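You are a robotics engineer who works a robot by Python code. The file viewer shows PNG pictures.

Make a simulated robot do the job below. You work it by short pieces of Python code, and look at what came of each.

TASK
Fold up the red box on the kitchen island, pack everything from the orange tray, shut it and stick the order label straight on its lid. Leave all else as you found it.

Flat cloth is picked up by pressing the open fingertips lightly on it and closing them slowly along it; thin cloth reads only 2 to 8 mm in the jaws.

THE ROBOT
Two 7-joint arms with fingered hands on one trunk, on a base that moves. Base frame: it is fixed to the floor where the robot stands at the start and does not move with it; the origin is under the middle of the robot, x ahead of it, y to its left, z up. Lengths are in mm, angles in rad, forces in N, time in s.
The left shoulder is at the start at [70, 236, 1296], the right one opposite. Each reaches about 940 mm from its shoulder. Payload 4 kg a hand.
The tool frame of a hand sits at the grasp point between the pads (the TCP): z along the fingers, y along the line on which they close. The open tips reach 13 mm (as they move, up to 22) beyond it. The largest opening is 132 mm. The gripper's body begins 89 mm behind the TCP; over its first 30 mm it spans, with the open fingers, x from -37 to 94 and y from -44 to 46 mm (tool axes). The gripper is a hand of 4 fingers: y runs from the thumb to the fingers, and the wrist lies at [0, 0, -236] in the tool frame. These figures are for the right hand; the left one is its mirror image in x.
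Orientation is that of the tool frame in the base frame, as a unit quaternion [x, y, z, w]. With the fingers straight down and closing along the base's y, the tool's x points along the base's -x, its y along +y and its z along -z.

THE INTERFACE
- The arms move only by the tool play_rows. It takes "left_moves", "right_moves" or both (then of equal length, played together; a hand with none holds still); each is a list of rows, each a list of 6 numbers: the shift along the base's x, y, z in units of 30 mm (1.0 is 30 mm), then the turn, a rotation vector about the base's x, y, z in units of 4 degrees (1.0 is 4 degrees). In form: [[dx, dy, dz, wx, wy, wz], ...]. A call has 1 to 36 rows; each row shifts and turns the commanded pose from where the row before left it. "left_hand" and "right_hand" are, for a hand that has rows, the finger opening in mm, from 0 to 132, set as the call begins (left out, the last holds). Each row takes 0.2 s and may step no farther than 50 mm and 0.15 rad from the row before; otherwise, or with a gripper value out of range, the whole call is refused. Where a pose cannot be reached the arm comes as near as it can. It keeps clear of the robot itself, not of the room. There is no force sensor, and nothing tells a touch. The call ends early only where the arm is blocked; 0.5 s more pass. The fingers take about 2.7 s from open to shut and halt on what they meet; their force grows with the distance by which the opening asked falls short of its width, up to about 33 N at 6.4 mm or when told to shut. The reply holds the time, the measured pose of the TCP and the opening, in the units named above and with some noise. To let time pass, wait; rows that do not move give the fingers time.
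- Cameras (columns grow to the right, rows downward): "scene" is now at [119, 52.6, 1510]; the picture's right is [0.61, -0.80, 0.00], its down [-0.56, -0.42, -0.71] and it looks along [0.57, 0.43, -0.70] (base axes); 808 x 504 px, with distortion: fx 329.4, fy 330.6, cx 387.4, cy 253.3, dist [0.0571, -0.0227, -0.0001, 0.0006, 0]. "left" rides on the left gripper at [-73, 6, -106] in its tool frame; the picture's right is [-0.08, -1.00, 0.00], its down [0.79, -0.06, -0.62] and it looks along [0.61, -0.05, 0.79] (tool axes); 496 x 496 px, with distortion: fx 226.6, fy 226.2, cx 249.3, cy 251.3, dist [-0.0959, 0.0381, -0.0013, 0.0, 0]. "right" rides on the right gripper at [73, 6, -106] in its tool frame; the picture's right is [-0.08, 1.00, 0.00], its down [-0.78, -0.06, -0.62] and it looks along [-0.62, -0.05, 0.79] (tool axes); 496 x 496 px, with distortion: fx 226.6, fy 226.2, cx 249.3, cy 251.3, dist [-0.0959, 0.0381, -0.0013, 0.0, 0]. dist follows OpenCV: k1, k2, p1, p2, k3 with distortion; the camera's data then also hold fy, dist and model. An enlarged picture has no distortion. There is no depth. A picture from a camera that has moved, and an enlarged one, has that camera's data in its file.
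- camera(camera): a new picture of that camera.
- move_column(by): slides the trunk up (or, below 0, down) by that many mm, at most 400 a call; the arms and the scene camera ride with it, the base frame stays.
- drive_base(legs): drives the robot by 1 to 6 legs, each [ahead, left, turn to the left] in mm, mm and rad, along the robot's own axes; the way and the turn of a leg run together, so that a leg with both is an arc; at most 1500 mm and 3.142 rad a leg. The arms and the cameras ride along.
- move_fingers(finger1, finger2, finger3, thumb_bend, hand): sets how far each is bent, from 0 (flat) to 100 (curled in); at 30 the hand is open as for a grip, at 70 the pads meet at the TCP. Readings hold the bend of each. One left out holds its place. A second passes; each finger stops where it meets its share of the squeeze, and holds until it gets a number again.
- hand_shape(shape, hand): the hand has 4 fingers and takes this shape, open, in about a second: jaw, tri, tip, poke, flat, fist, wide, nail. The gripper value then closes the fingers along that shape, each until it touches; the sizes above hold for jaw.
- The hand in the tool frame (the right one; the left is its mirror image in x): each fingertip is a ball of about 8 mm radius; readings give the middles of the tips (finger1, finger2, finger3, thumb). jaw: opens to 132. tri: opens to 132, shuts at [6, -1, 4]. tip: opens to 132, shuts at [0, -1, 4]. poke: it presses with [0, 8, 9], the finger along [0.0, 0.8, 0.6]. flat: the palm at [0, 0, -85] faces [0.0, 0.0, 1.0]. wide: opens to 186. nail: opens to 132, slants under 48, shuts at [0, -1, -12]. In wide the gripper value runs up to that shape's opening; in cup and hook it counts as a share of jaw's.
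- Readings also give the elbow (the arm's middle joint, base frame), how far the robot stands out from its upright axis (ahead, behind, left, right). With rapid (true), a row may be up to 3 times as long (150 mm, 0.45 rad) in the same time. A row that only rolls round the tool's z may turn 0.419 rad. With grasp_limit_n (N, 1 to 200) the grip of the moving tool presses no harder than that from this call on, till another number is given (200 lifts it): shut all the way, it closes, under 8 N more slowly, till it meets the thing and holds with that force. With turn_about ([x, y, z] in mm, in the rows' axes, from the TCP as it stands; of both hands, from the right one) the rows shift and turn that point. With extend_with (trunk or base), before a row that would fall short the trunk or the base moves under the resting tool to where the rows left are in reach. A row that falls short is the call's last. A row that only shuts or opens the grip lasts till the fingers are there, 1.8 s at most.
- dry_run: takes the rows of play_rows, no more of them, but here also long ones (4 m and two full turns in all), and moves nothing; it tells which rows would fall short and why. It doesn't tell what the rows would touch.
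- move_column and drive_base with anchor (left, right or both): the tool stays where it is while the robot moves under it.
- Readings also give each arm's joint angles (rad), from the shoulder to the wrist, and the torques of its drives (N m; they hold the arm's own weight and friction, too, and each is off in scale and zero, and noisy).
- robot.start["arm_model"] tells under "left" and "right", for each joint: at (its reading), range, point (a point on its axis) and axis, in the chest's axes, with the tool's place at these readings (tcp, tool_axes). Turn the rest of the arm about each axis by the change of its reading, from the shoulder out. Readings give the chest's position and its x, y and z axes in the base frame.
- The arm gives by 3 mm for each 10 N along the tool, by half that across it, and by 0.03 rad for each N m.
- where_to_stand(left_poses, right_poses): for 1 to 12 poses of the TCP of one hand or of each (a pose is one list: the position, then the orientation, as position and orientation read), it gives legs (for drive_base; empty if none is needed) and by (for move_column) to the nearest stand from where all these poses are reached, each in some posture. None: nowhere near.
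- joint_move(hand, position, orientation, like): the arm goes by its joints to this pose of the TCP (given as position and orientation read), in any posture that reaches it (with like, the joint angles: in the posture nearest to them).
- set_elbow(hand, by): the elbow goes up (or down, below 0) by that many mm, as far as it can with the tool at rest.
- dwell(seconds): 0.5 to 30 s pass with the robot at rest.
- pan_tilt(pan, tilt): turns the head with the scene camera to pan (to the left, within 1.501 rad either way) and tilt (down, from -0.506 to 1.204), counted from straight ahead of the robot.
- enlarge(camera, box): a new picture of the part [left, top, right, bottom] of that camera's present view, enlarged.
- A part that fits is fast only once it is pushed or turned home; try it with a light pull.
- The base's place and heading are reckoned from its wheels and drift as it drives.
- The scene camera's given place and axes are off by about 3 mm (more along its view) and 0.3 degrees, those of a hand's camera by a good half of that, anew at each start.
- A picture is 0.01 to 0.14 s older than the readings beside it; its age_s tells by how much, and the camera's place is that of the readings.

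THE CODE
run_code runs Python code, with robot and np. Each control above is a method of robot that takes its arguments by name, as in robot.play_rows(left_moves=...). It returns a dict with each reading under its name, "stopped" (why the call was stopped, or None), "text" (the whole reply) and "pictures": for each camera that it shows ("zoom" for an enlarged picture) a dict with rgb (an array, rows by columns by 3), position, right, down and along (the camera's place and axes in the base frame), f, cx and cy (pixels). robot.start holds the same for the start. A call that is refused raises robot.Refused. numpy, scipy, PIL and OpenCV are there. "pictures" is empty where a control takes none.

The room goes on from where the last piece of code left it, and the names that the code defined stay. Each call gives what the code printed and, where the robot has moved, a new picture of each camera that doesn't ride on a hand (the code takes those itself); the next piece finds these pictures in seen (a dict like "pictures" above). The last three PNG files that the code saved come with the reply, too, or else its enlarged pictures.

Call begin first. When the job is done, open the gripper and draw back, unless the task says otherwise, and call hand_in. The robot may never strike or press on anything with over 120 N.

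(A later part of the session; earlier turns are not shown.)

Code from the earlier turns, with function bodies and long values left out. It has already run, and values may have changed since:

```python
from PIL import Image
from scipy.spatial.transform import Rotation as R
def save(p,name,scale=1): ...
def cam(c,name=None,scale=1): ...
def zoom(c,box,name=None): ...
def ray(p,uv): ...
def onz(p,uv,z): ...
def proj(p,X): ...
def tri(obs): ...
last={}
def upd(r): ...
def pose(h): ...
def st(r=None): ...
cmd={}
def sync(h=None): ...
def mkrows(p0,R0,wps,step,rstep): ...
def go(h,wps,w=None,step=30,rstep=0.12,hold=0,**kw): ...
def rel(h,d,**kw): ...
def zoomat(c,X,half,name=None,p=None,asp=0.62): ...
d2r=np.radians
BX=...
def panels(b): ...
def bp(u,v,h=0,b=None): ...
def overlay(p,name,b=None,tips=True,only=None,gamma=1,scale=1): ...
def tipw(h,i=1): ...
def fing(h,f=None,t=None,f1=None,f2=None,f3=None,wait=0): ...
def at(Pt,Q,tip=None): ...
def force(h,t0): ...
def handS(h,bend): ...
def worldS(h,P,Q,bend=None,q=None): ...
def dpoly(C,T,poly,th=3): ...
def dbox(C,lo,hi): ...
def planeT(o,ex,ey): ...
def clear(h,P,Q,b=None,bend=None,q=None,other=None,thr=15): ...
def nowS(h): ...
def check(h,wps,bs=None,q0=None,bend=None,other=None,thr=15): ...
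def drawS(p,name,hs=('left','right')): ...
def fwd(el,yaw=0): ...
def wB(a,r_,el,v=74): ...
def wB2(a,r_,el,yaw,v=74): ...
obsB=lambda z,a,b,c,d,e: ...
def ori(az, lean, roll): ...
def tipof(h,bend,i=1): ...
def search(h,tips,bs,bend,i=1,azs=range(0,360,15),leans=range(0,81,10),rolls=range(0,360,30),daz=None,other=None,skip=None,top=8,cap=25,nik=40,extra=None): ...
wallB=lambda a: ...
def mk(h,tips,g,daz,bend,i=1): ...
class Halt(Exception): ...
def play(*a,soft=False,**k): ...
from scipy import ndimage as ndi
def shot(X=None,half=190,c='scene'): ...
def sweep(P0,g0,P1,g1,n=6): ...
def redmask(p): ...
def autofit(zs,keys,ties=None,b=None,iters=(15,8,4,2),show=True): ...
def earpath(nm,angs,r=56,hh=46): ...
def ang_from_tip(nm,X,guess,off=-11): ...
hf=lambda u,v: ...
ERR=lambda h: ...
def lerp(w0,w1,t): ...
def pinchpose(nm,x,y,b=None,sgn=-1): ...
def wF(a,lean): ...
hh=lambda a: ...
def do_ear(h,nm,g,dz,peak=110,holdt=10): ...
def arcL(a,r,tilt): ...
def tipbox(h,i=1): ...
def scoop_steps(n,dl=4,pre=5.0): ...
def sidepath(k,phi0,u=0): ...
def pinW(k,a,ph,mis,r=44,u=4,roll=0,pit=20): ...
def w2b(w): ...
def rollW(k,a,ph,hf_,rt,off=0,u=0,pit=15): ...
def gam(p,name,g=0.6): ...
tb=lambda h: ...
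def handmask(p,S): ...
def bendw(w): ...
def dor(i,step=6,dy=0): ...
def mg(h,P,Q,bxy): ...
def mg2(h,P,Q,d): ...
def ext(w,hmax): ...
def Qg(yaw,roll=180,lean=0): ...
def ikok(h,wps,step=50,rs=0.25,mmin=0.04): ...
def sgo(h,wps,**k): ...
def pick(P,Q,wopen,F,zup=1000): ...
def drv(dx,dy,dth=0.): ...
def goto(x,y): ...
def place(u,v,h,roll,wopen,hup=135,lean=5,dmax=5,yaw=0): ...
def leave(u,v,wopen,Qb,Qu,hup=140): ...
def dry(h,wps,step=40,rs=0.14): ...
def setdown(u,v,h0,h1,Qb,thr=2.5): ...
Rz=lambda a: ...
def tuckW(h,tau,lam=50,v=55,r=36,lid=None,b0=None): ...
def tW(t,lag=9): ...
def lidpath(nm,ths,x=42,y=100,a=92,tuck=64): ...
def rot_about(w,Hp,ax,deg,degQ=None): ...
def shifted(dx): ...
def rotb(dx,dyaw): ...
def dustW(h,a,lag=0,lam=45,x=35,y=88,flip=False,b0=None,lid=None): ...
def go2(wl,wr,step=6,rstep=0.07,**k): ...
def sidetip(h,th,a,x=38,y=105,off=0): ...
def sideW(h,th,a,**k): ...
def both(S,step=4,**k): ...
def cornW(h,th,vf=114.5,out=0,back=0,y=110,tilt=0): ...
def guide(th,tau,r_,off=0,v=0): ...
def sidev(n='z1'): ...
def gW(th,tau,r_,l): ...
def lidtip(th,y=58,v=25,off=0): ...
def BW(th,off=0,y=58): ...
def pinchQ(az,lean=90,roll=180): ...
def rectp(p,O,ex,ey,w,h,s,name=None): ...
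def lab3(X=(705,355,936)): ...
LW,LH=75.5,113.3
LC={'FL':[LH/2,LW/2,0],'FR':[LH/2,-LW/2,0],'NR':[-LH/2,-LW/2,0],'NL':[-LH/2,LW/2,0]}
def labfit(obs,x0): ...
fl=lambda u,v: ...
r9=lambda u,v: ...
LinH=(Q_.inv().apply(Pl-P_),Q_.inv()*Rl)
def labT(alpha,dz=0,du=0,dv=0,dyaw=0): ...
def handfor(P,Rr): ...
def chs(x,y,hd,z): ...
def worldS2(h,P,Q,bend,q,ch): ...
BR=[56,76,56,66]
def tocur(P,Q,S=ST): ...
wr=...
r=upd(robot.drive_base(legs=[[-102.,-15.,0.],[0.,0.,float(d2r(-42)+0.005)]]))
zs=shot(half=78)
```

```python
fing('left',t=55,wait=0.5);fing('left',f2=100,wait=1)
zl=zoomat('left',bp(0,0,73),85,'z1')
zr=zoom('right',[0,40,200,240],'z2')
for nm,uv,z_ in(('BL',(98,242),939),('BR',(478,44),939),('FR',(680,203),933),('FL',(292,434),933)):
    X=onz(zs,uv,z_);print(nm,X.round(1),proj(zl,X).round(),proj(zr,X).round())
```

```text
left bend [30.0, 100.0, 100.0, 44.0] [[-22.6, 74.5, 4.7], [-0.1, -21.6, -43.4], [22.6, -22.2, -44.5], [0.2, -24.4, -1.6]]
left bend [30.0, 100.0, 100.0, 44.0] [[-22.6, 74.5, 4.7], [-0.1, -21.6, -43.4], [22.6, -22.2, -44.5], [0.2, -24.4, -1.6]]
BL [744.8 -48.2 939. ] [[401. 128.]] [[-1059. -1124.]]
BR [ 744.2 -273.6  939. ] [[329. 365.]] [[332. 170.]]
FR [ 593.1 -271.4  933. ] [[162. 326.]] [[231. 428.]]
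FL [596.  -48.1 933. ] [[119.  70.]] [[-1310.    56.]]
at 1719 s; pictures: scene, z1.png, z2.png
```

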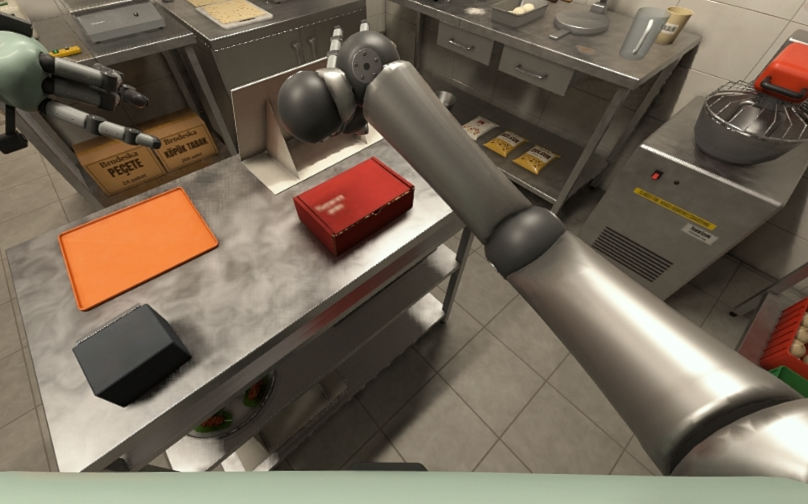

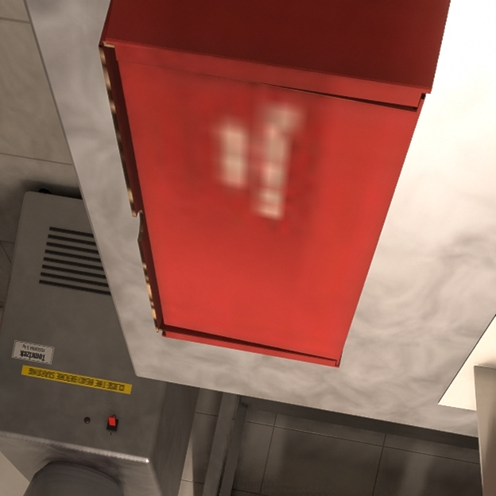

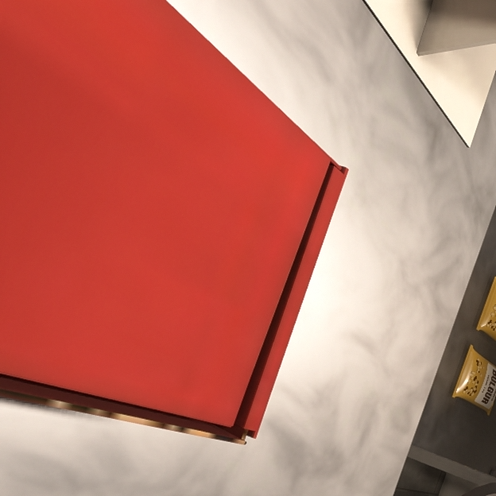

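```python
K={}
for nm,o in dict(BR=[(zs,(478,44)),(zl,(337,360)),(zr,(330,163))],FR=[(zs,(680,203)),(zl,(163,325)),(zr,(233,427))],BL=[(zs,(98,242)),(zl,(418,111))],FL=[(zs,(292,434)),(zl,(121,62))]).items():
    K[nm],e=tri(o);print(nm,K[nm].round(1),e)
print(tri([(zl,(337,360)),(zr,(330,163))]),tri([(zl,(163,325)),(zr,(233,427))]))
for a_,b_ in(('BL','BR'),('FL','FR'),('FL','BL'),('FR','BR')):
    d=K[b_]-K[a_];print(a_,b_,np.linalg.norm(d).round(1),np.degrees(np.arctan2(d[1],d[0])).round(2))
print(last['left_bend'],last['left_fingertips'])
```

```text
BR [ 750.3 -278.2  931.8] [1.4, 0.6, 1.0]
FR [ 593.9 -272.6  931.7] [0.3, 0.6, 0.6]
BL [752.  -50.2 930.3] [2.0, 2.0]
FL [596.9 -48.  930.6] [1.3, 1.3]
(array([ 750.209, -278.719,  930.554]), [0.4, 0.4]) (array([ 593.391, -274.695,  930.101]), [0.3, 0.3])
BL BR 228.0 -90.45
FL FR 224.7 -90.77
FL BL 155.1 -0.83
FR BR 156.5 -2.02
[30.0, 100.0, 100.0, 44.0] [[-22.6, 74.5, 4.7], [-0.1, -21.6, -43.4], [22.6, -22.2, -44.5], [0.2, -24.4, -1.6]]
at 1719 s; pictures: none, as the robot has not moved
```

```python
LID=dict(c=np.array([673.3,-162.2,931.0]),yaw=-0.8)
def lp(u,v,h=0):
    return LID['c']+R.from_euler('z',LID['yaw'],degrees=True).apply([-u,-v,h])
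def labT(alpha,dz=0,du=0,dv=0,dyaw=0):
    A=lp(-LH/2+du,20+dv,0.5)
    Rr=R.from_euler('z',LID['yaw']+180+dyaw,degrees=True)*R.from_euler('y',-alpha,degrees=True)
    return A+[0,0,dz]+Rr.apply([LH/2,0,0]),Rr
BX['lid']=92.3;BX['x']=670.5;BX['y']=-161.5;BX['yaw']=-180.8
for al in(16,17,18,19,20):
    P,Q=handfor(*labT(al));print(al,P.round(),clear('right',P,Q,bend=BR))
w=[handfor(*labT(19,dz=100)),handfor(*labT(19,dz=35))]
qs=check('right',mkrows(*cmd['right'],w,40,0.35),thr=40,other=nowS('left'));r=dry('right',w)
```

```text
16 [ 633. -170.  968.] F/thp:-2 lid/thm:-1 tuck/thm:0
17 [ 634. -170.  970.] F/thp:0 lid/thm:1 tuck/thm:2
18 [ 634. -170.  971.] F/thp:3 lid/thm:4 tuck/thp:4
19 [ 635. -170.  973.] F/thp:5 lid/thm:6 tuck/thp:6
20 [ 636. -170.  975.] F/thp:8 lid/thm:8 tuck/thp:9
0 [ 634. -169. 1141.] ik0/0.00 [ 1.17 -0.08 -0.9   1.37 -1.29 -1.72  2.05] m0.18 | 
1 [ 634. -170. 1107.] ik0/0.00 [ 1.18 -0.06 -1.    1.34 -1.26 -1.67  2.11] m0.20 | 
2 [ 635. -170. 1073.] ik0/0.00 [ 1.19 -0.04 -1.1   1.31 -1.22 -1.61  2.15] m0.24 | 
3 [ 635. -170. 1041.] ik0/0.00 [ 1.22 -0.02 -1.24  1.3  -1.15 -1.54  2.21] m0.31 | 
4 [ 635. -170. 1008.] ik0/0.00 [ 1.24 -0.01 -1.37  1.27 -1.07 -1.48  2.25] m0.39 | lid/thp:39
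5 every row is in reach
right fingertips at the last pose, as now bent (base frame): [[693.0, -169.0, 1092.0], [632.0, -169.0, 1007.0], [659.0, -198.0, 1104.0], [629.0, -170.0, 993.0]]
at 1719 s; pictures: scene
```

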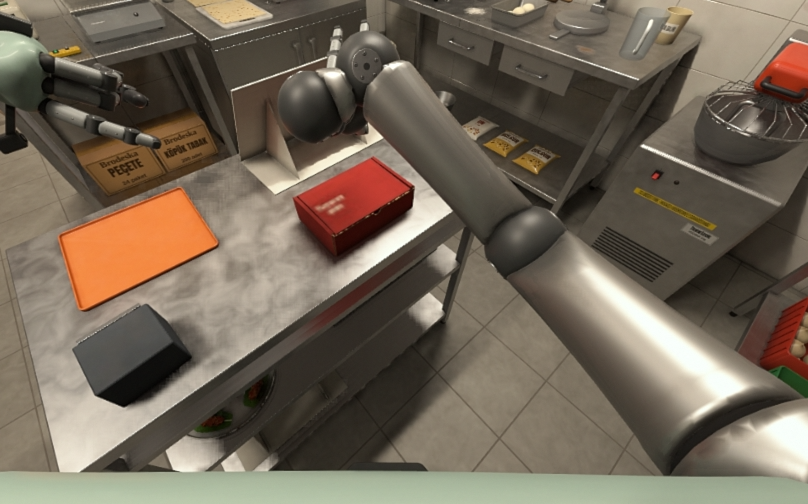

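```python
go('right',w,step=12,hold=2)
AL=19
Pl_,Rl_=labT(AL);pinP=Pl_+Rl_.apply([-LH/2+9,0,8.5]);print(pinP)
BLp=[30,100,100,60];tL=np.array([-22.6,74.5,4.7])
QLp=ori(98,46,-100)
wl=[at(pinP+[10,170,200],QLp,tL),at(pinP+[5,50,90],QLp,tL),at(pinP+[0,0,25],QLp,tL),at(pinP,QLp,tL)]
PRf,QRf=handfor(*labT(AL))
SRf=worldS('right',PRf,QRf,q=qs[-1])
ql=check('left',mkrows(*cmd['left'],wl,60,0.35),thr=40,other=SRf,bend=BLp)
ql=check('left',wl[:2],thr=60,other=nowS('right'),bend=BLp)
pr=cam('right','r',1.3)
```

```text
t=1722.7 stopped=None
 left p=[710.6, 147.2, 1235.4] y=[-0.98  0.1   0.14] z=[-0.17 -0.8  -0.57] w=87.6 fingers
 right p=[632.6, -170.7, 1007.9] y=[ 0.47 -0.19  0.86] z=[ 0.51 -0.74 -0.44] w=102.1 fingers
   right err [-2.3 -0.7 -0.2] [-0.1 -0.   0.1] q [ 1.19  0.03 -1.33  1.34 -0.96 -1.53  2.11]
[ 723.923 -182.909  942.467]
0 [ 736.  110. 1215.] ik0/0.00 [ 2.01  1.3  -1.67  1.66 -1.01  0.59 -0.12] m0.46 | 
1 [ 761.   71. 1194.] ik0/0.00 [ 1.97  1.2  -1.69  1.59 -0.95  0.49 -0.04] m0.52 | 
2 [ 786.   33. 1173.] ik0/0.00 [ 1.92  1.08 -1.71  1.5  -0.91  0.4   0.02] m0.56 | 
3 [ 811.   -5. 1152.] ik0/0.00 [ 1.88  0.95 -1.74  1.38 -0.88  0.33  0.08] m0.59 | 
4 [ 809.  -45. 1116.] ik0/0.00 [ 1.8   0.86 -1.75  1.32 -0.8   0.29  0.1 ] m0.67 | 
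5 [ 808.  -85. 1079.] ik0/0.00 [ 1.73  0.76 -1.76  1.23 -0.72  0.27  0.1 ] m0.74 | 
6 [ 806. -125. 1042.] ik0/0.00 [ 1.65  0.64 -1.77  1.1  -0.66  0.27  0.1 ] m0.79 | 
7 [ 803. -150. 1010.] ik0/0.00 [ 1.6   0.55 -1.78  1.   -0.61  0.27  0.09] m0.78 | 
8 [ 801. -175.  977.] ik0/0.00 [ 1.54  0.46 -1.8   0.87 -0.56  0.29  0.07] m0.77 | lid/f1tip:22 B/f1tip:34
9 [ 801. -175.  952.] ik0/0.00 [ 1.49  0.44 -1.8   0.83 -0.52  0.3   0.06] m0.76 | lid/f1tip:-2 lid/f1m:11 B/f1tip:19 B/f1m:22 R1/cam:23 R/cam:24 R2/cam:25 dR/cam:25 eBR/cam:27
0 [ 811.   -5. 1152.] ik0/0.00 [ 1.89  0.95 -1.75  1.38 -0.87  0.33  0.08] m0.59 | 
1 [ 806. -125. 1042.] ik0/0.00 [ 1.67  0.64 -1.8   1.1  -0.64  0.27  0.11] m0.77 |
at 1723 s; pictures: scene, r.png
```

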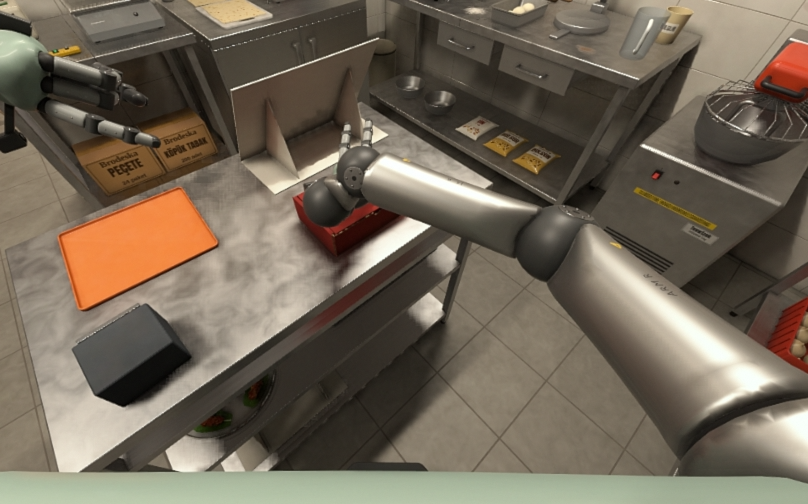

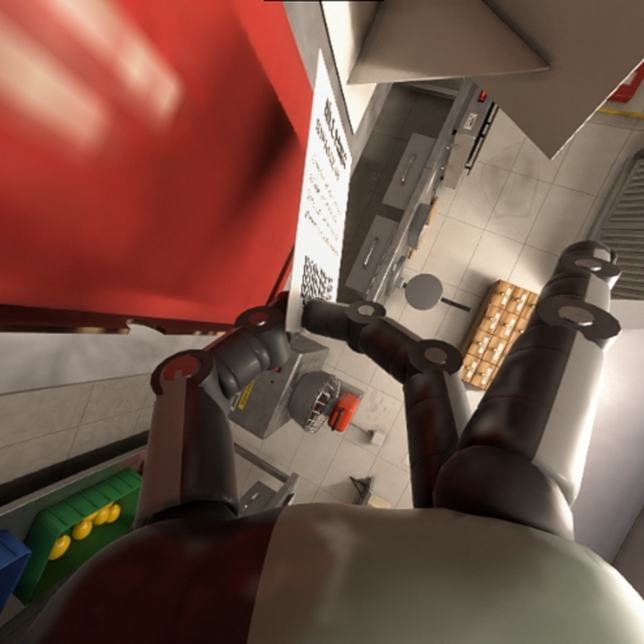

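```python
Qv=ori(100,28,-100)
wv=[(np.array([780,20,1190.]),ori(108,42,-100)),(np.array([795,-110,1110.]),Qv)]
ql=check('left',mkrows(*cmd['left'],wv,50,0.35),thr=60,other=nowS('right'),bend=BLp);r=dry('left',wv)
print(wv[-1][0]+Qv.apply([-73,6,-106]),Qv.apply([.61,-.05,.79]))
```

```text
0 [ 728.  116. 1225.] ik0/0.00 [ 2.04  1.32 -1.65  1.71 -1.04  0.55 -0.05] m0.42 | 
1 [ 745.   84. 1213.] ik0/0.00 [ 2.02  1.23 -1.66  1.7  -1.03  0.41  0.08] m0.44 | 
2 [ 763.   52. 1202.] ik0/0.00 [ 2.01  1.12 -1.68  1.65 -1.03  0.27  0.21] m0.43 | 
3 [ 780.   20. 1190.] ik0/0.00 [ 2.    0.99 -1.7   1.57 -1.06  0.16  0.33] m0.41 | 
4 [ 784.  -12. 1170.] ik0/0.00 [ 1.97  0.87 -1.73  1.44 -1.06  0.2   0.29] m0.40 | 
5 [ 788.  -45. 1150.] ik0/0.00 [ 1.94  0.73 -1.77  1.27 -1.07  0.25  0.23] m0.39 | 
6 [ 791.  -78. 1130.] ik0/0.00 [ 1.91  0.57 -1.82  1.06 -1.09  0.33  0.16] m0.38 | 
7 [ 795. -110. 1110.] ik0/0.00 [ 1.87  0.36 -1.91  0.76 -1.11  0.47  0.06] m0.36 | other:f1d/f1tip:40
9 every row is in reach
left fingertips at the last pose, as now bent (base frame): [[718.0, -119.0, 1100.0], [811.0, -85.0, 1147.0], [819.0, -103.0, 1157.0], [818.0, -103.0, 1109.0]]
[ 757.193   -2.614 1170.331] [ 0.308 -0.853 -0.42 ]
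at 1723 s; pictures: scene
```

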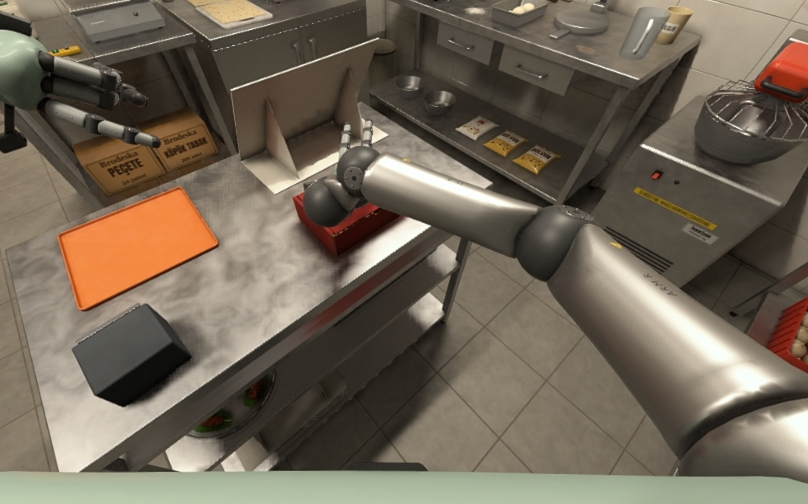

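```python
go('left',wv,step=15,hold=2)
pl=cam('left','l',1.3)
zl=zoomat('left',lp(0,15,20),85,'z1')
```

```text
t=1728.6 stopped=None
 left p=[795.7, -112.0, 1109.4] y=[-0.94 -0.32  0.09] z=[ 0.08 -0.46 -0.88] w=87.6 fingers
 right p=[632.6, -170.8, 1007.8] y=[ 0.47 -0.19  0.86] z=[ 0.51 -0.74 -0.44] w=102.1 fingers
   left err [ 0.7 -2.  -0.6] [ 0.1  0.3 -0.1] q [ 1.86  0.38 -1.86  0.78 -1.13  0.43  0.04]
at 1729 s; pictures: scene, l.png, z1.png
```

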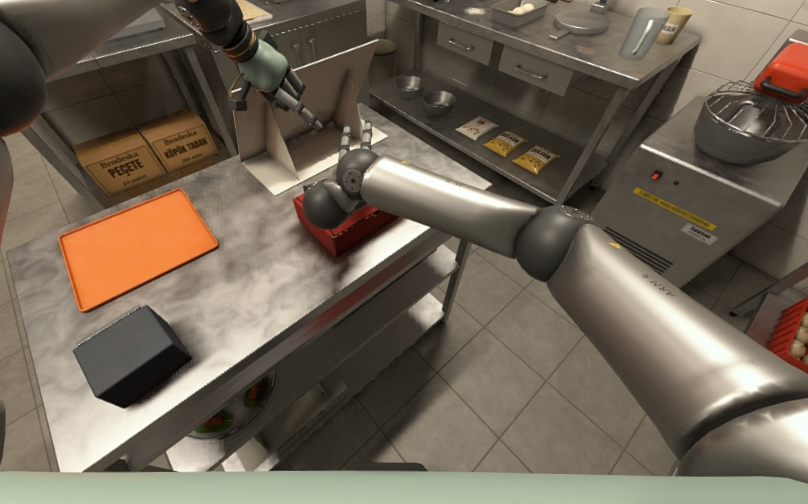

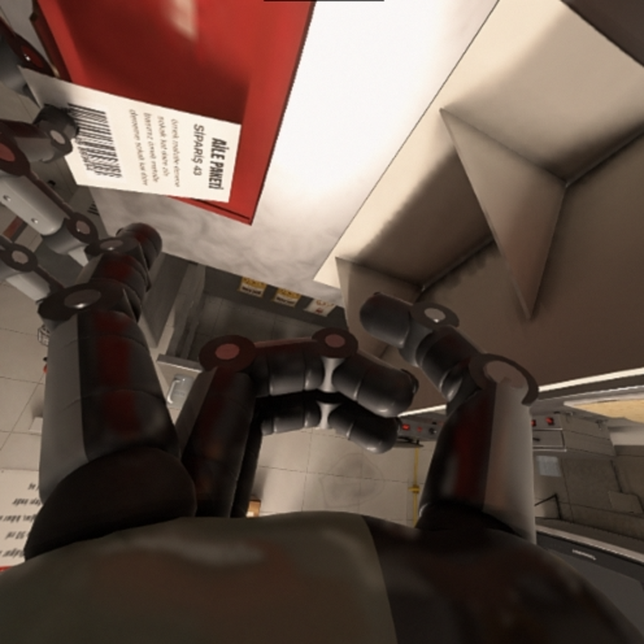

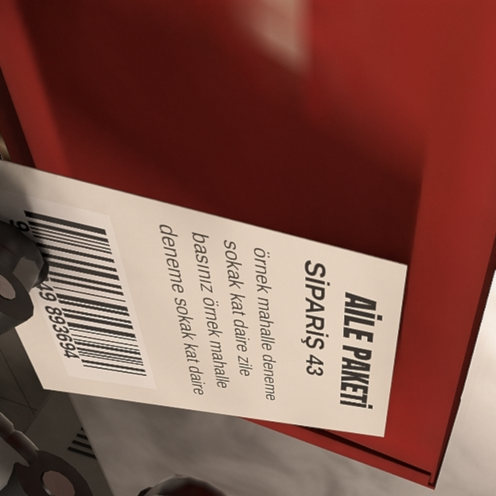

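```python
zl=zoom('left',[0,0,260,260]);save(zl,'z1',2)
zr=zoom('right',[130,20,380,270]);save(zr,'z2',2)
Ph,Qh=pose('right');Pm=Ph+Qh.apply(LinH[0]);Rm=Qh*LinH[1]
for k in LC:print(k,(proj(zl,Pm+Rm.apply(LC[k]))*2+.5).round(),(proj(zr,Pm+Rm.apply(LC[k]))*2+.5).round())
for k in K:print(k,(proj(zl,K[k])*2+.5).round())
```

```text
FL [[229. 528.]] [[490. 930.]]
FR [[ 80. 204.]] [[354. 908.]]
NR [[713. 371.]] [[449.  22.]]
NL [[679. 594.]] [[544. 402.]]
BR [[746. 657.]]
FR [[299. 477.]]
BL [[ 979. -226.]]
FL [[ -284. -1246.]]
at 1729 s; pictures: z1.png, z2.png
```

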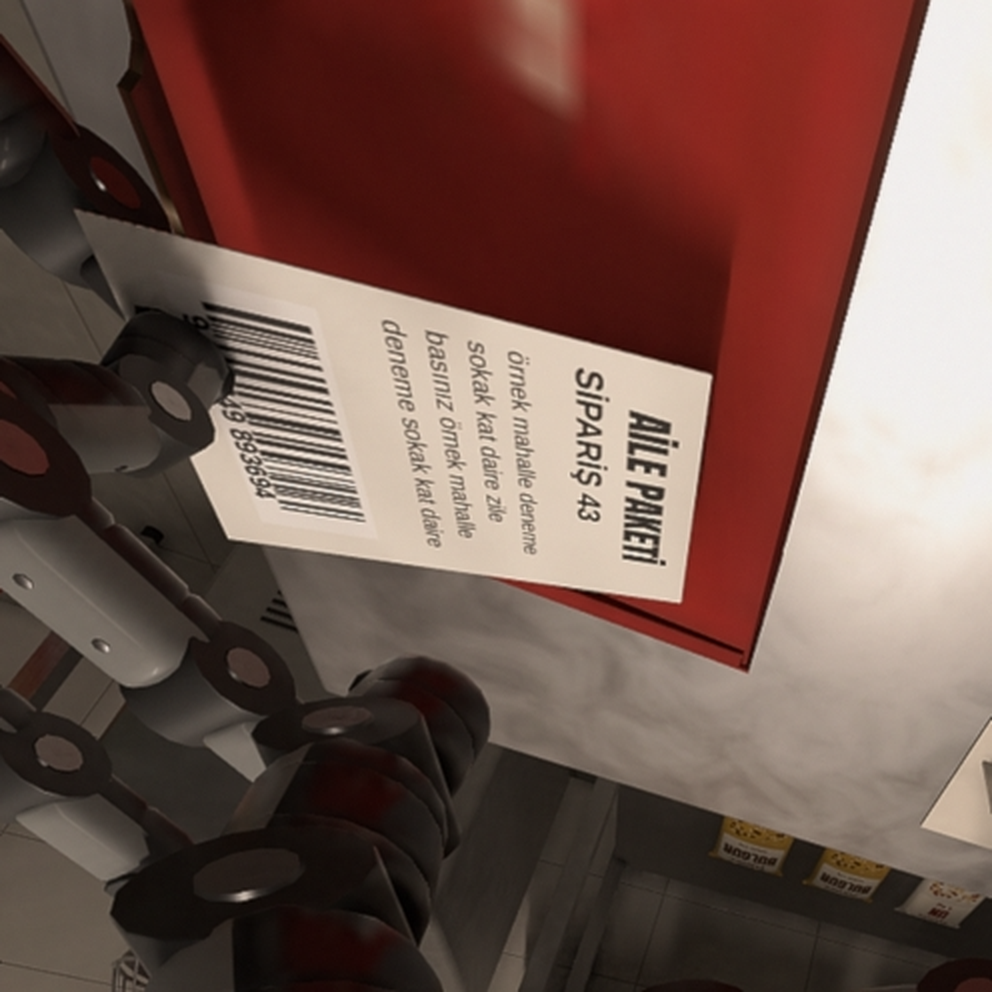

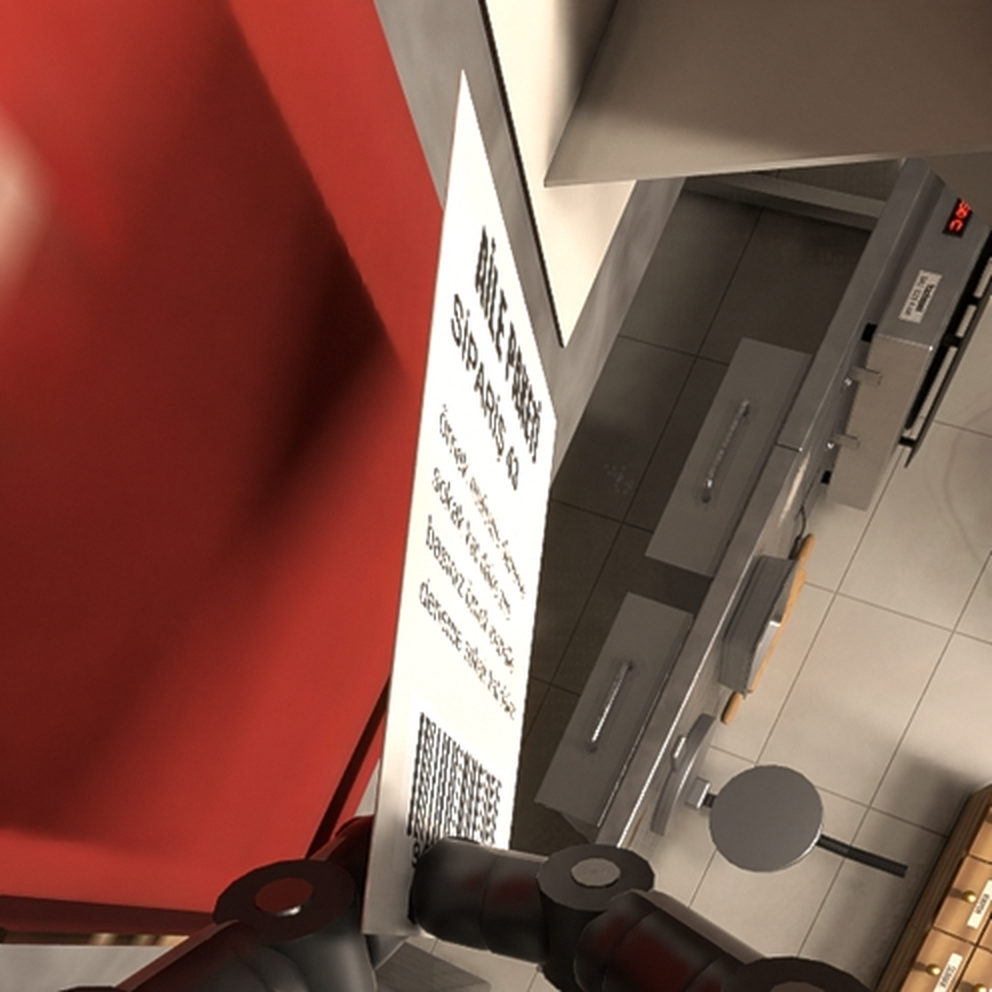

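```python
h2=lambda u,v:((u-.5)/2,(v-.5)/2)
oL=[(zl,'FR',h2(75,209)),(zl,'FL',h2(228,538)),(zl,'NR',h2(713,376)),(zl,'NL',h2(681,602))]
oR=[(zr,'NR',h2(463,68)),(zr,'NL',h2(557,425)),(zr,'FR',h2(363,934))]
x0=np.r_[Pm,Rm.as_rotvec()];print('model',Pm.round(1),Rm.as_euler('ZYX',degrees=True).round(1))
for ob in(oL,oL+oR,oR):
    P1,R1,f=labfit(ob,x0);print(P1.round(1),R1.as_euler('ZYX',degrees=True).round(1),f.round(1))
P1,R1,f=labfit(oL,x0);print({k:(P1+R1.apply(LC[k])).round(1) for k in LC})
for nm,pts in dict(back=[(743,648),(917,0)],front=[(141,0),(218,243)],right=[(745,652),(567,590)]).items():
    X=[onz(zl,h2(*p),931) for p in pts];d=X[1]-X[0];print(nm,np.round(X,1).tolist(),np.degrees(np.arctan2(d[1],d[0])).round(2))
```

```text
model [ 673.8 -183.   984.7] [179.3 -19.    0.1]
[ 674.8 -182.3  987.8] [179.6 -18.6   0.9] [-0.   0.1 -0.  -0.1  0.1 -0.1 -0.   0.1]
[ 672.4 -185.4  986. ] [179.4 -18.3   1.2] [-0.1  1.7 -1.1 -0.1 -3.   1.3 -2.5  0.6 -1.1 -2.5 -0.4 -1.8 -1.3 -2. ]
[ 671.3 -185.7  987.3] [179.1 -18.5   1.1] [ 0. -0.  0. -0. -0. -0.]
{'FL': array([ 621. , -219.6, 1006.4]), 'FR': array([ 621.2, -144.1, 1005.3]), 'NR': array([ 728.6, -144.9,  969.2]), 'NL': array([ 728.4, -220.4,  970.3])}
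back [[748.4, -274.7, 931.0], [751.3, -78.8, 931.0]] 89.15
front [[596.1, -150.0, 931.0], [594.1, -199.2, 931.0]] -92.39
right [[749.5, -276.5, 931.0], [680.9, -279.4, 931.0]] -177.6
at 1729 s; pictures: none, as the robot has not moved
```

```python
Rm2=R.from_euler('ZYX',[179.4,-18.5,1.0],degrees=True);Pm2=np.array([673.7,-183.5,987.])
LinH=(Qh.inv().apply(Pm2-Ph),Qh.inv()*Rm2)
offR=pose('right')[0]-cmd['right'][0];dQ=pose('right')[1]*cmd['right'][1].inv();print(offR)
def rpose(al,dz,**k):
    P,Q=handfor(*labT(al,dz=dz,**k));return P-offR,Q
print(clear('right',*handfor(*labT(19))))
go('right',rpose(19,7),step=5,hold=2)
wl=[at(pinP+[8,35,70],QLp,tL),at(pinP+[0,0,25],QLp,tL)]
ql=check('left',mkrows(*cmd['left'],wl,30,0.2),thr=45,other=nowS('right'),bend=BLp)
```

```text
[-2.311 -0.781 -0.291]
F/thp:4 lid/thm:5 tuck/thp:6
t=1730.3 stopped=None
 left p=[795.7, -112.0, 1109.5] y=[-0.94 -0.32  0.09] z=[ 0.08 -0.46 -0.88] w=87.6 fingers
 right p=[637.1, -170.1, 977.1] y=[ 0.47 -0.21  0.85] z=[ 0.49 -0.74 -0.46] w=102.1 fingers
   right err [-0.5 -1.4 -1.5] [ 0.1  0.2 -0.3] q [ 1.2   0.01 -1.42  1.27 -0.88 -1.47  2.12]
0 [ 798. -118. 1088.] ik0/0.00 [ 1.79  0.45 -1.8   0.87 -1.02  0.35  0.06] m0.44 | other:f1d/f1tip:37
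1 [ 802. -125. 1066.] ik0/0.00 [ 1.72  0.52 -1.75  0.94 -0.91  0.3   0.06] m0.56 | other:f1d/f1tip:31
2 [ 805. -133. 1044.] ik0/0.00 [ 1.65  0.56 -1.72  0.99 -0.79  0.27  0.05] m0.67 | other:f1tip/f1tip:35
3 [ 809. -140. 1022.] ik0/0.00 [ 1.57  0.59 -1.69  1.01 -0.67  0.25  0.02] m0.79 | 
4 [ 805. -158. 1000.] ik0/0.00 [ 1.54  0.53 -1.7   0.94 -0.64  0.25  0.02] m0.83 | lid/f1tip:45
5 [ 801. -175.  977.] ik0/0.00 [ 1.5   0.46 -1.71  0.85 -0.6   0.26  0.01] m0.82 | lid/f1tip:22 B/f1tip:34
at 1730 s; pictures: scene
```

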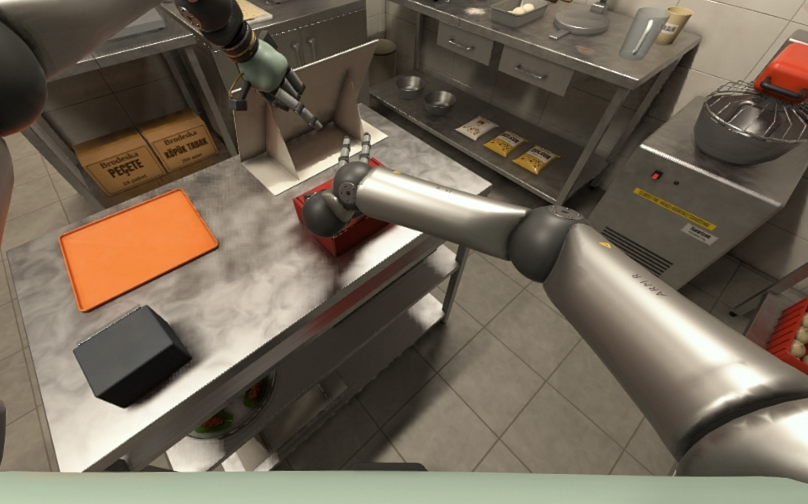

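```python
zl0=zoom('left',[0,0,260,260]);save(zl0,'z0',2)
go('left',wl,step=12,hold=2)
def two():
    zl=zoom('left',[0,40,280,320]);zr=zoom('right',[130,20,380,270])
    Image.fromarray(zl['rgb'][::-1,::-1]).resize((992,992),Image.LANCZOS).save('z1.png')
    Image.fromarray(np.rot90(zr['rgb'])).resize((992,992),Image.LANCZOS).save('z2.png');return zl,zr
zl,zr=two();print(tipw('left',0))
```

```text
t=1734.3 stopped=None
 left p=[801.7, -175.2, 977.2] y=[-0.96 -0.26  0.12] z=[ 0.1  -0.71 -0.7 ] w=87.6 fingers
 right p=[637.2, -170.0, 977.3] y=[ 0.47 -0.21  0.85] z=[ 0.49 -0.74 -0.46] w=102.1 fingers
   left err [ 0.8  0.  -0.2] [ 0.5 -0.  -0.1] q [ 1.54  0.46 -1.78  0.88 -0.58  0.27  0.06]
[ 724.718 -182.635  967.118]
at 1734 s; pictures: scene, z0.png, z1.png, z2.png
```

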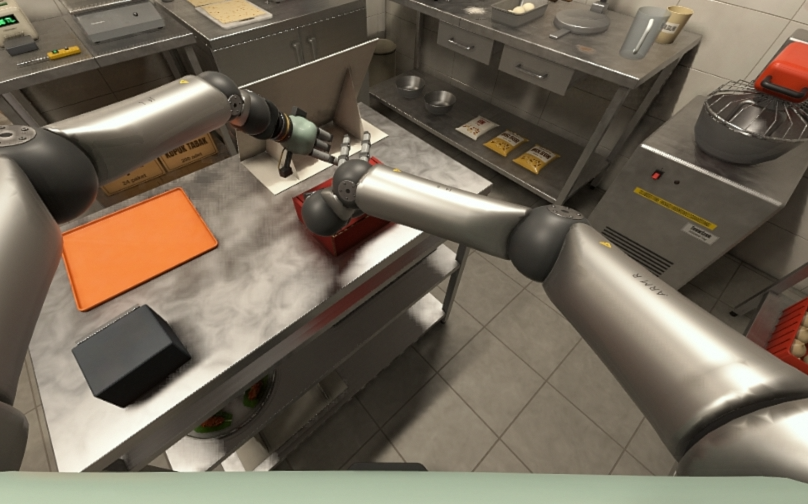

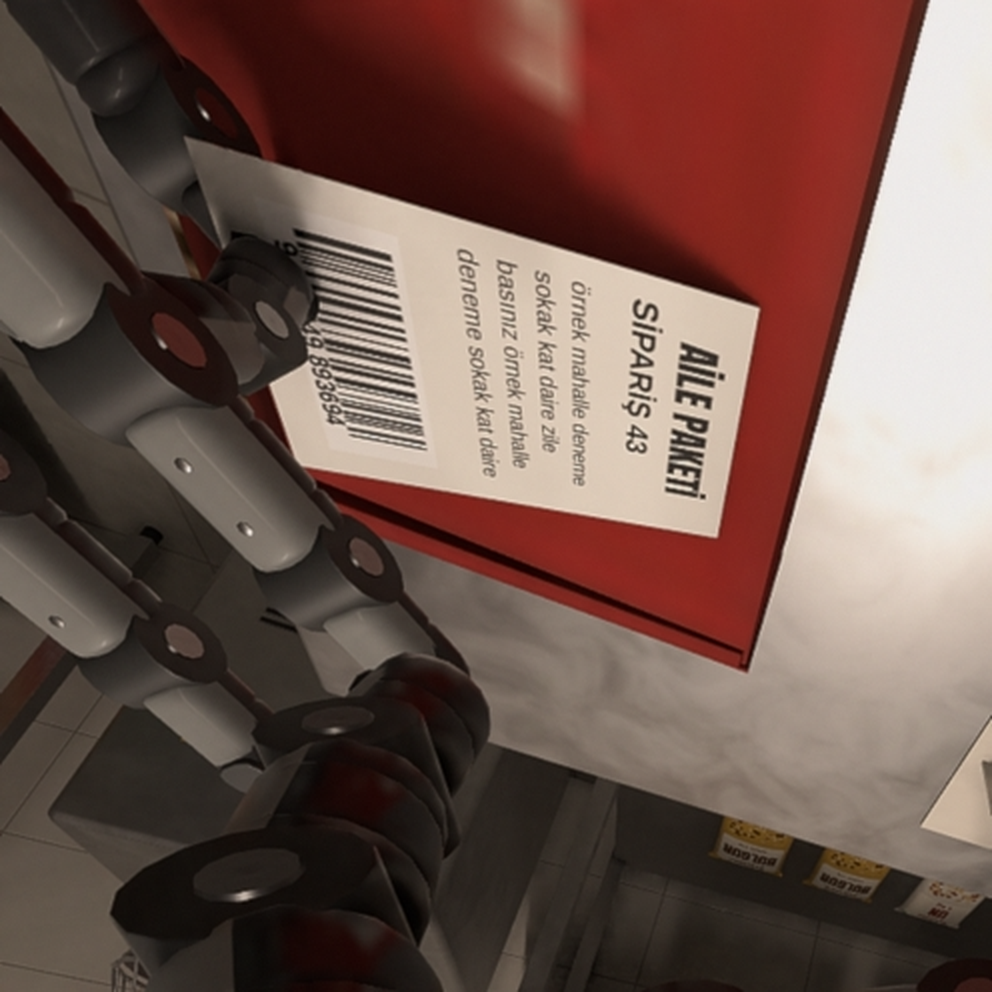

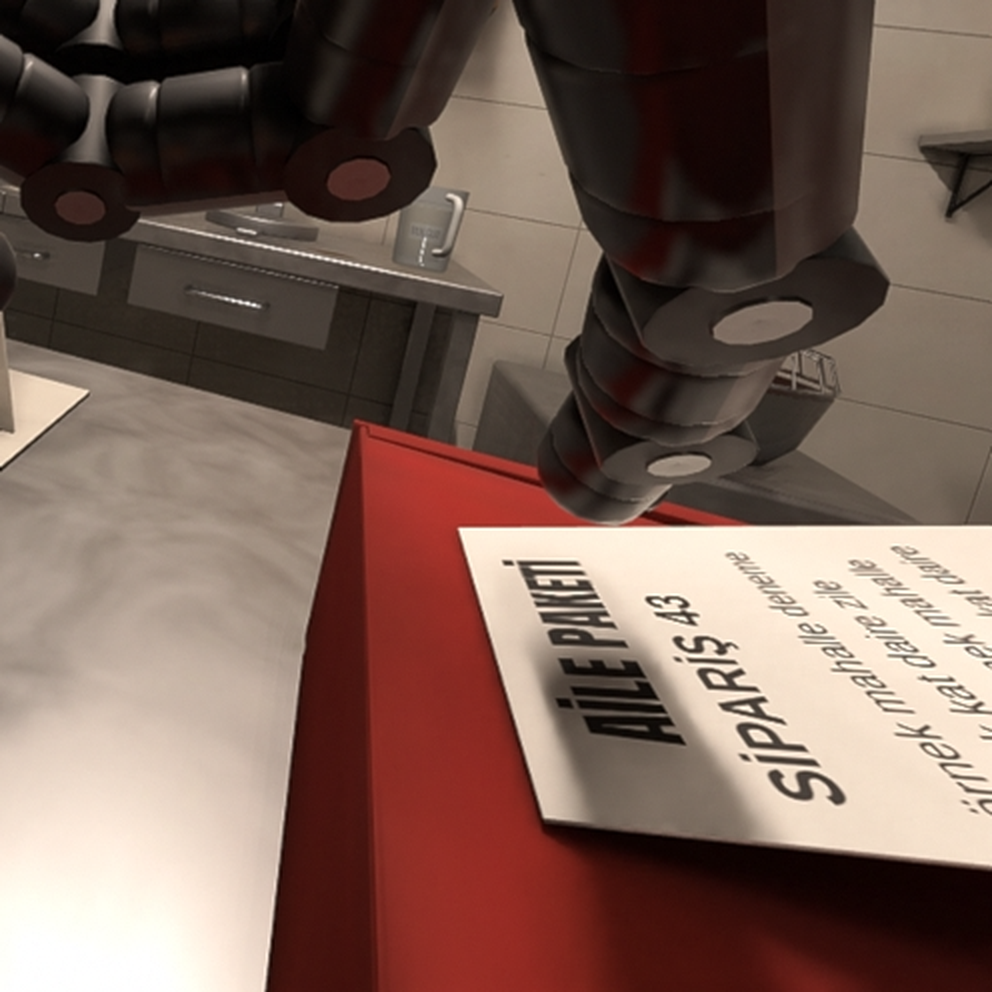

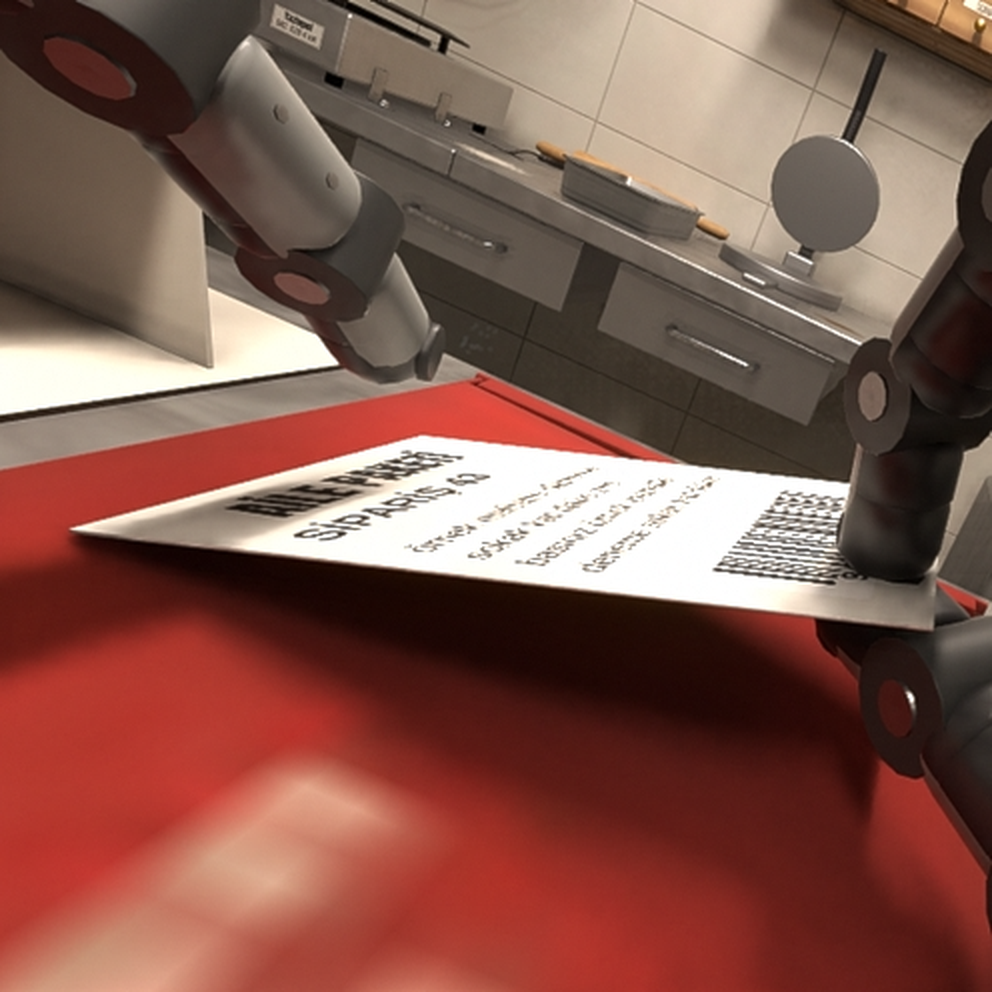

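```python
f2_=lambda u,v:h2(991-u,991-v)
def plane(p,a,b):
    o,v1=ray(p,a);_,v2=ray(p,b);n=np.cross(v1,v2);n/=np.linalg.norm(n);return n,n@o
print('NR',tri([(zl0,h2(760,306)),(zl,f2_(543,820))]),'NL',tri([(zl0,h2(718,537)),(zl,f2_(458,528))]))
print('BRcorner',tri([(zl0,h2(748,671)),(zl,f2_(356,421))]))
for z_ in(931,933,935,937):
    A=[onz(zl0,h2(*p),z_) for p in[(743,648),(917,0)]];B=[onz(zl,f2_(*p),z_) for p in[(364,445),(378,991)]]
    print(z_,np.round(A,1).tolist(),np.round(B,1).tolist())
Ph,Qh=pose('right');Pm=Ph+Qh.apply(LinH[0]);Rm=Qh*LinH[1];x0=np.r_[Pm,Rm.as_rotvec()]
P1,R1,f=labfit([(zl0,'FR',h2(185,137)),(zl0,'NR',h2(760,306)),(zl0,'NL',h2(718,537)),(zl0,'FL',h2(300,467))],x0);print(P1.round(1),R1.as_euler('ZYX',degrees=True).round(1),f.round(1),{k:(P1+R1.apply(LC[k])).round(1) for k in LC})
print('model',Pm.round(1),Rm.as_euler('ZYX',degrees=True).round(1))
```

```text
NR (array([ 732.833, -143.937,  937.192]), [0.2, 0.2]) NL (array([ 732.136, -220.451,  936.955]), [0.4, 0.4])
BRcorner (array([ 752.178, -280.42 ,  936.145]), [0.7, 0.7])
931 [[748.6, -274.5, 931.0], [751.5, -78.8, 931.0]] [[748.3, -276.6, 931.0], [749.3, -122.4, 931.0]]
933 [[748.7, -272.3, 933.0], [751.6, -78.2, 933.0]] [[748.8, -270.2, 933.0], [749.8, -120.5, 933.0]]
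935 [[748.8, -270.0, 935.0], [751.6, -77.5, 935.0]] [[749.3, -263.8, 935.0], [750.3, -118.6, 935.0]]
937 [[748.9, -267.7, 937.0], [751.7, -76.9, 937.0]] [[749.8, -257.4, 937.0], [750.8, -116.6, 937.0]]
[ 679.6 -180.6  957.5] [179.8 -19.2   0.3] [ 0.1  0.1 -0.1 -0.1  0.2  0.1 -0.2 -0.1] {'FL': array([ 626. , -218.2,  976.3]), 'FR': array([ 626.1, -142.7,  975.9]), 'NR': array([ 733.1, -143.1,  938.7]), 'NL': array([ 733. , -218.6,  939.1])}
model [ 677.9 -182.9  955.7] [179.  -19.2  -0.1]
at 1734 s; pictures: none, as the robot has not moved
```

```python
def corner():
    z=zoom('right',[220,15,280,75]);g=z['rgb'].astype(float);m=(g.min(2)>170)
    lab,n=ndi.label(m);big=np.argmax(np.bincount(lab[lab>0]));yy,xx=np.where(lab==big);i=yy.min();return z,(float(xx[yy<=i+1].mean().round(1)),int(i))
tq0=np.array(last['right_joint torques'])
ims=[]
z_,c_=corner();print(c_);ims.append(np.rot90(z_['rgb']))
rel('right',[-3,0,0],step=2,hold=2,quiet=True);z_,c_=corner();print(pose('right')[0],c_)
for i in range(3):
    rel('right',[0,0,-1.5],step=2,hold=2,quiet=True);z_,c_=corner();print(pose('right')[0],c_,force('right',tq0).round(1));ims.append(np.rot90(z_['rgb']))
Image.fromarray(np.vstack([np.hstack(ims[:2]),np.hstack(ims[2:])])).save('z0.png')
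zl,zr=two()
```

```text
(470.0, 0)
[ 633.5 -168.9  978.7] (476.0, 0)
[ 634.1 -169.1  977.8] (479.7, 0) [-1.3  0.8 -0.1]
[ 633.2 -170.   975.3] (485.0, 0) [ 0.4 -0.   0.3]
[ 634.1 -168.8  974.1] (259.7, 180) [ 1.4 -0.8 -0. ]
at 1737 s; pictures: scene, z0.png, z1.png, z2.png
```

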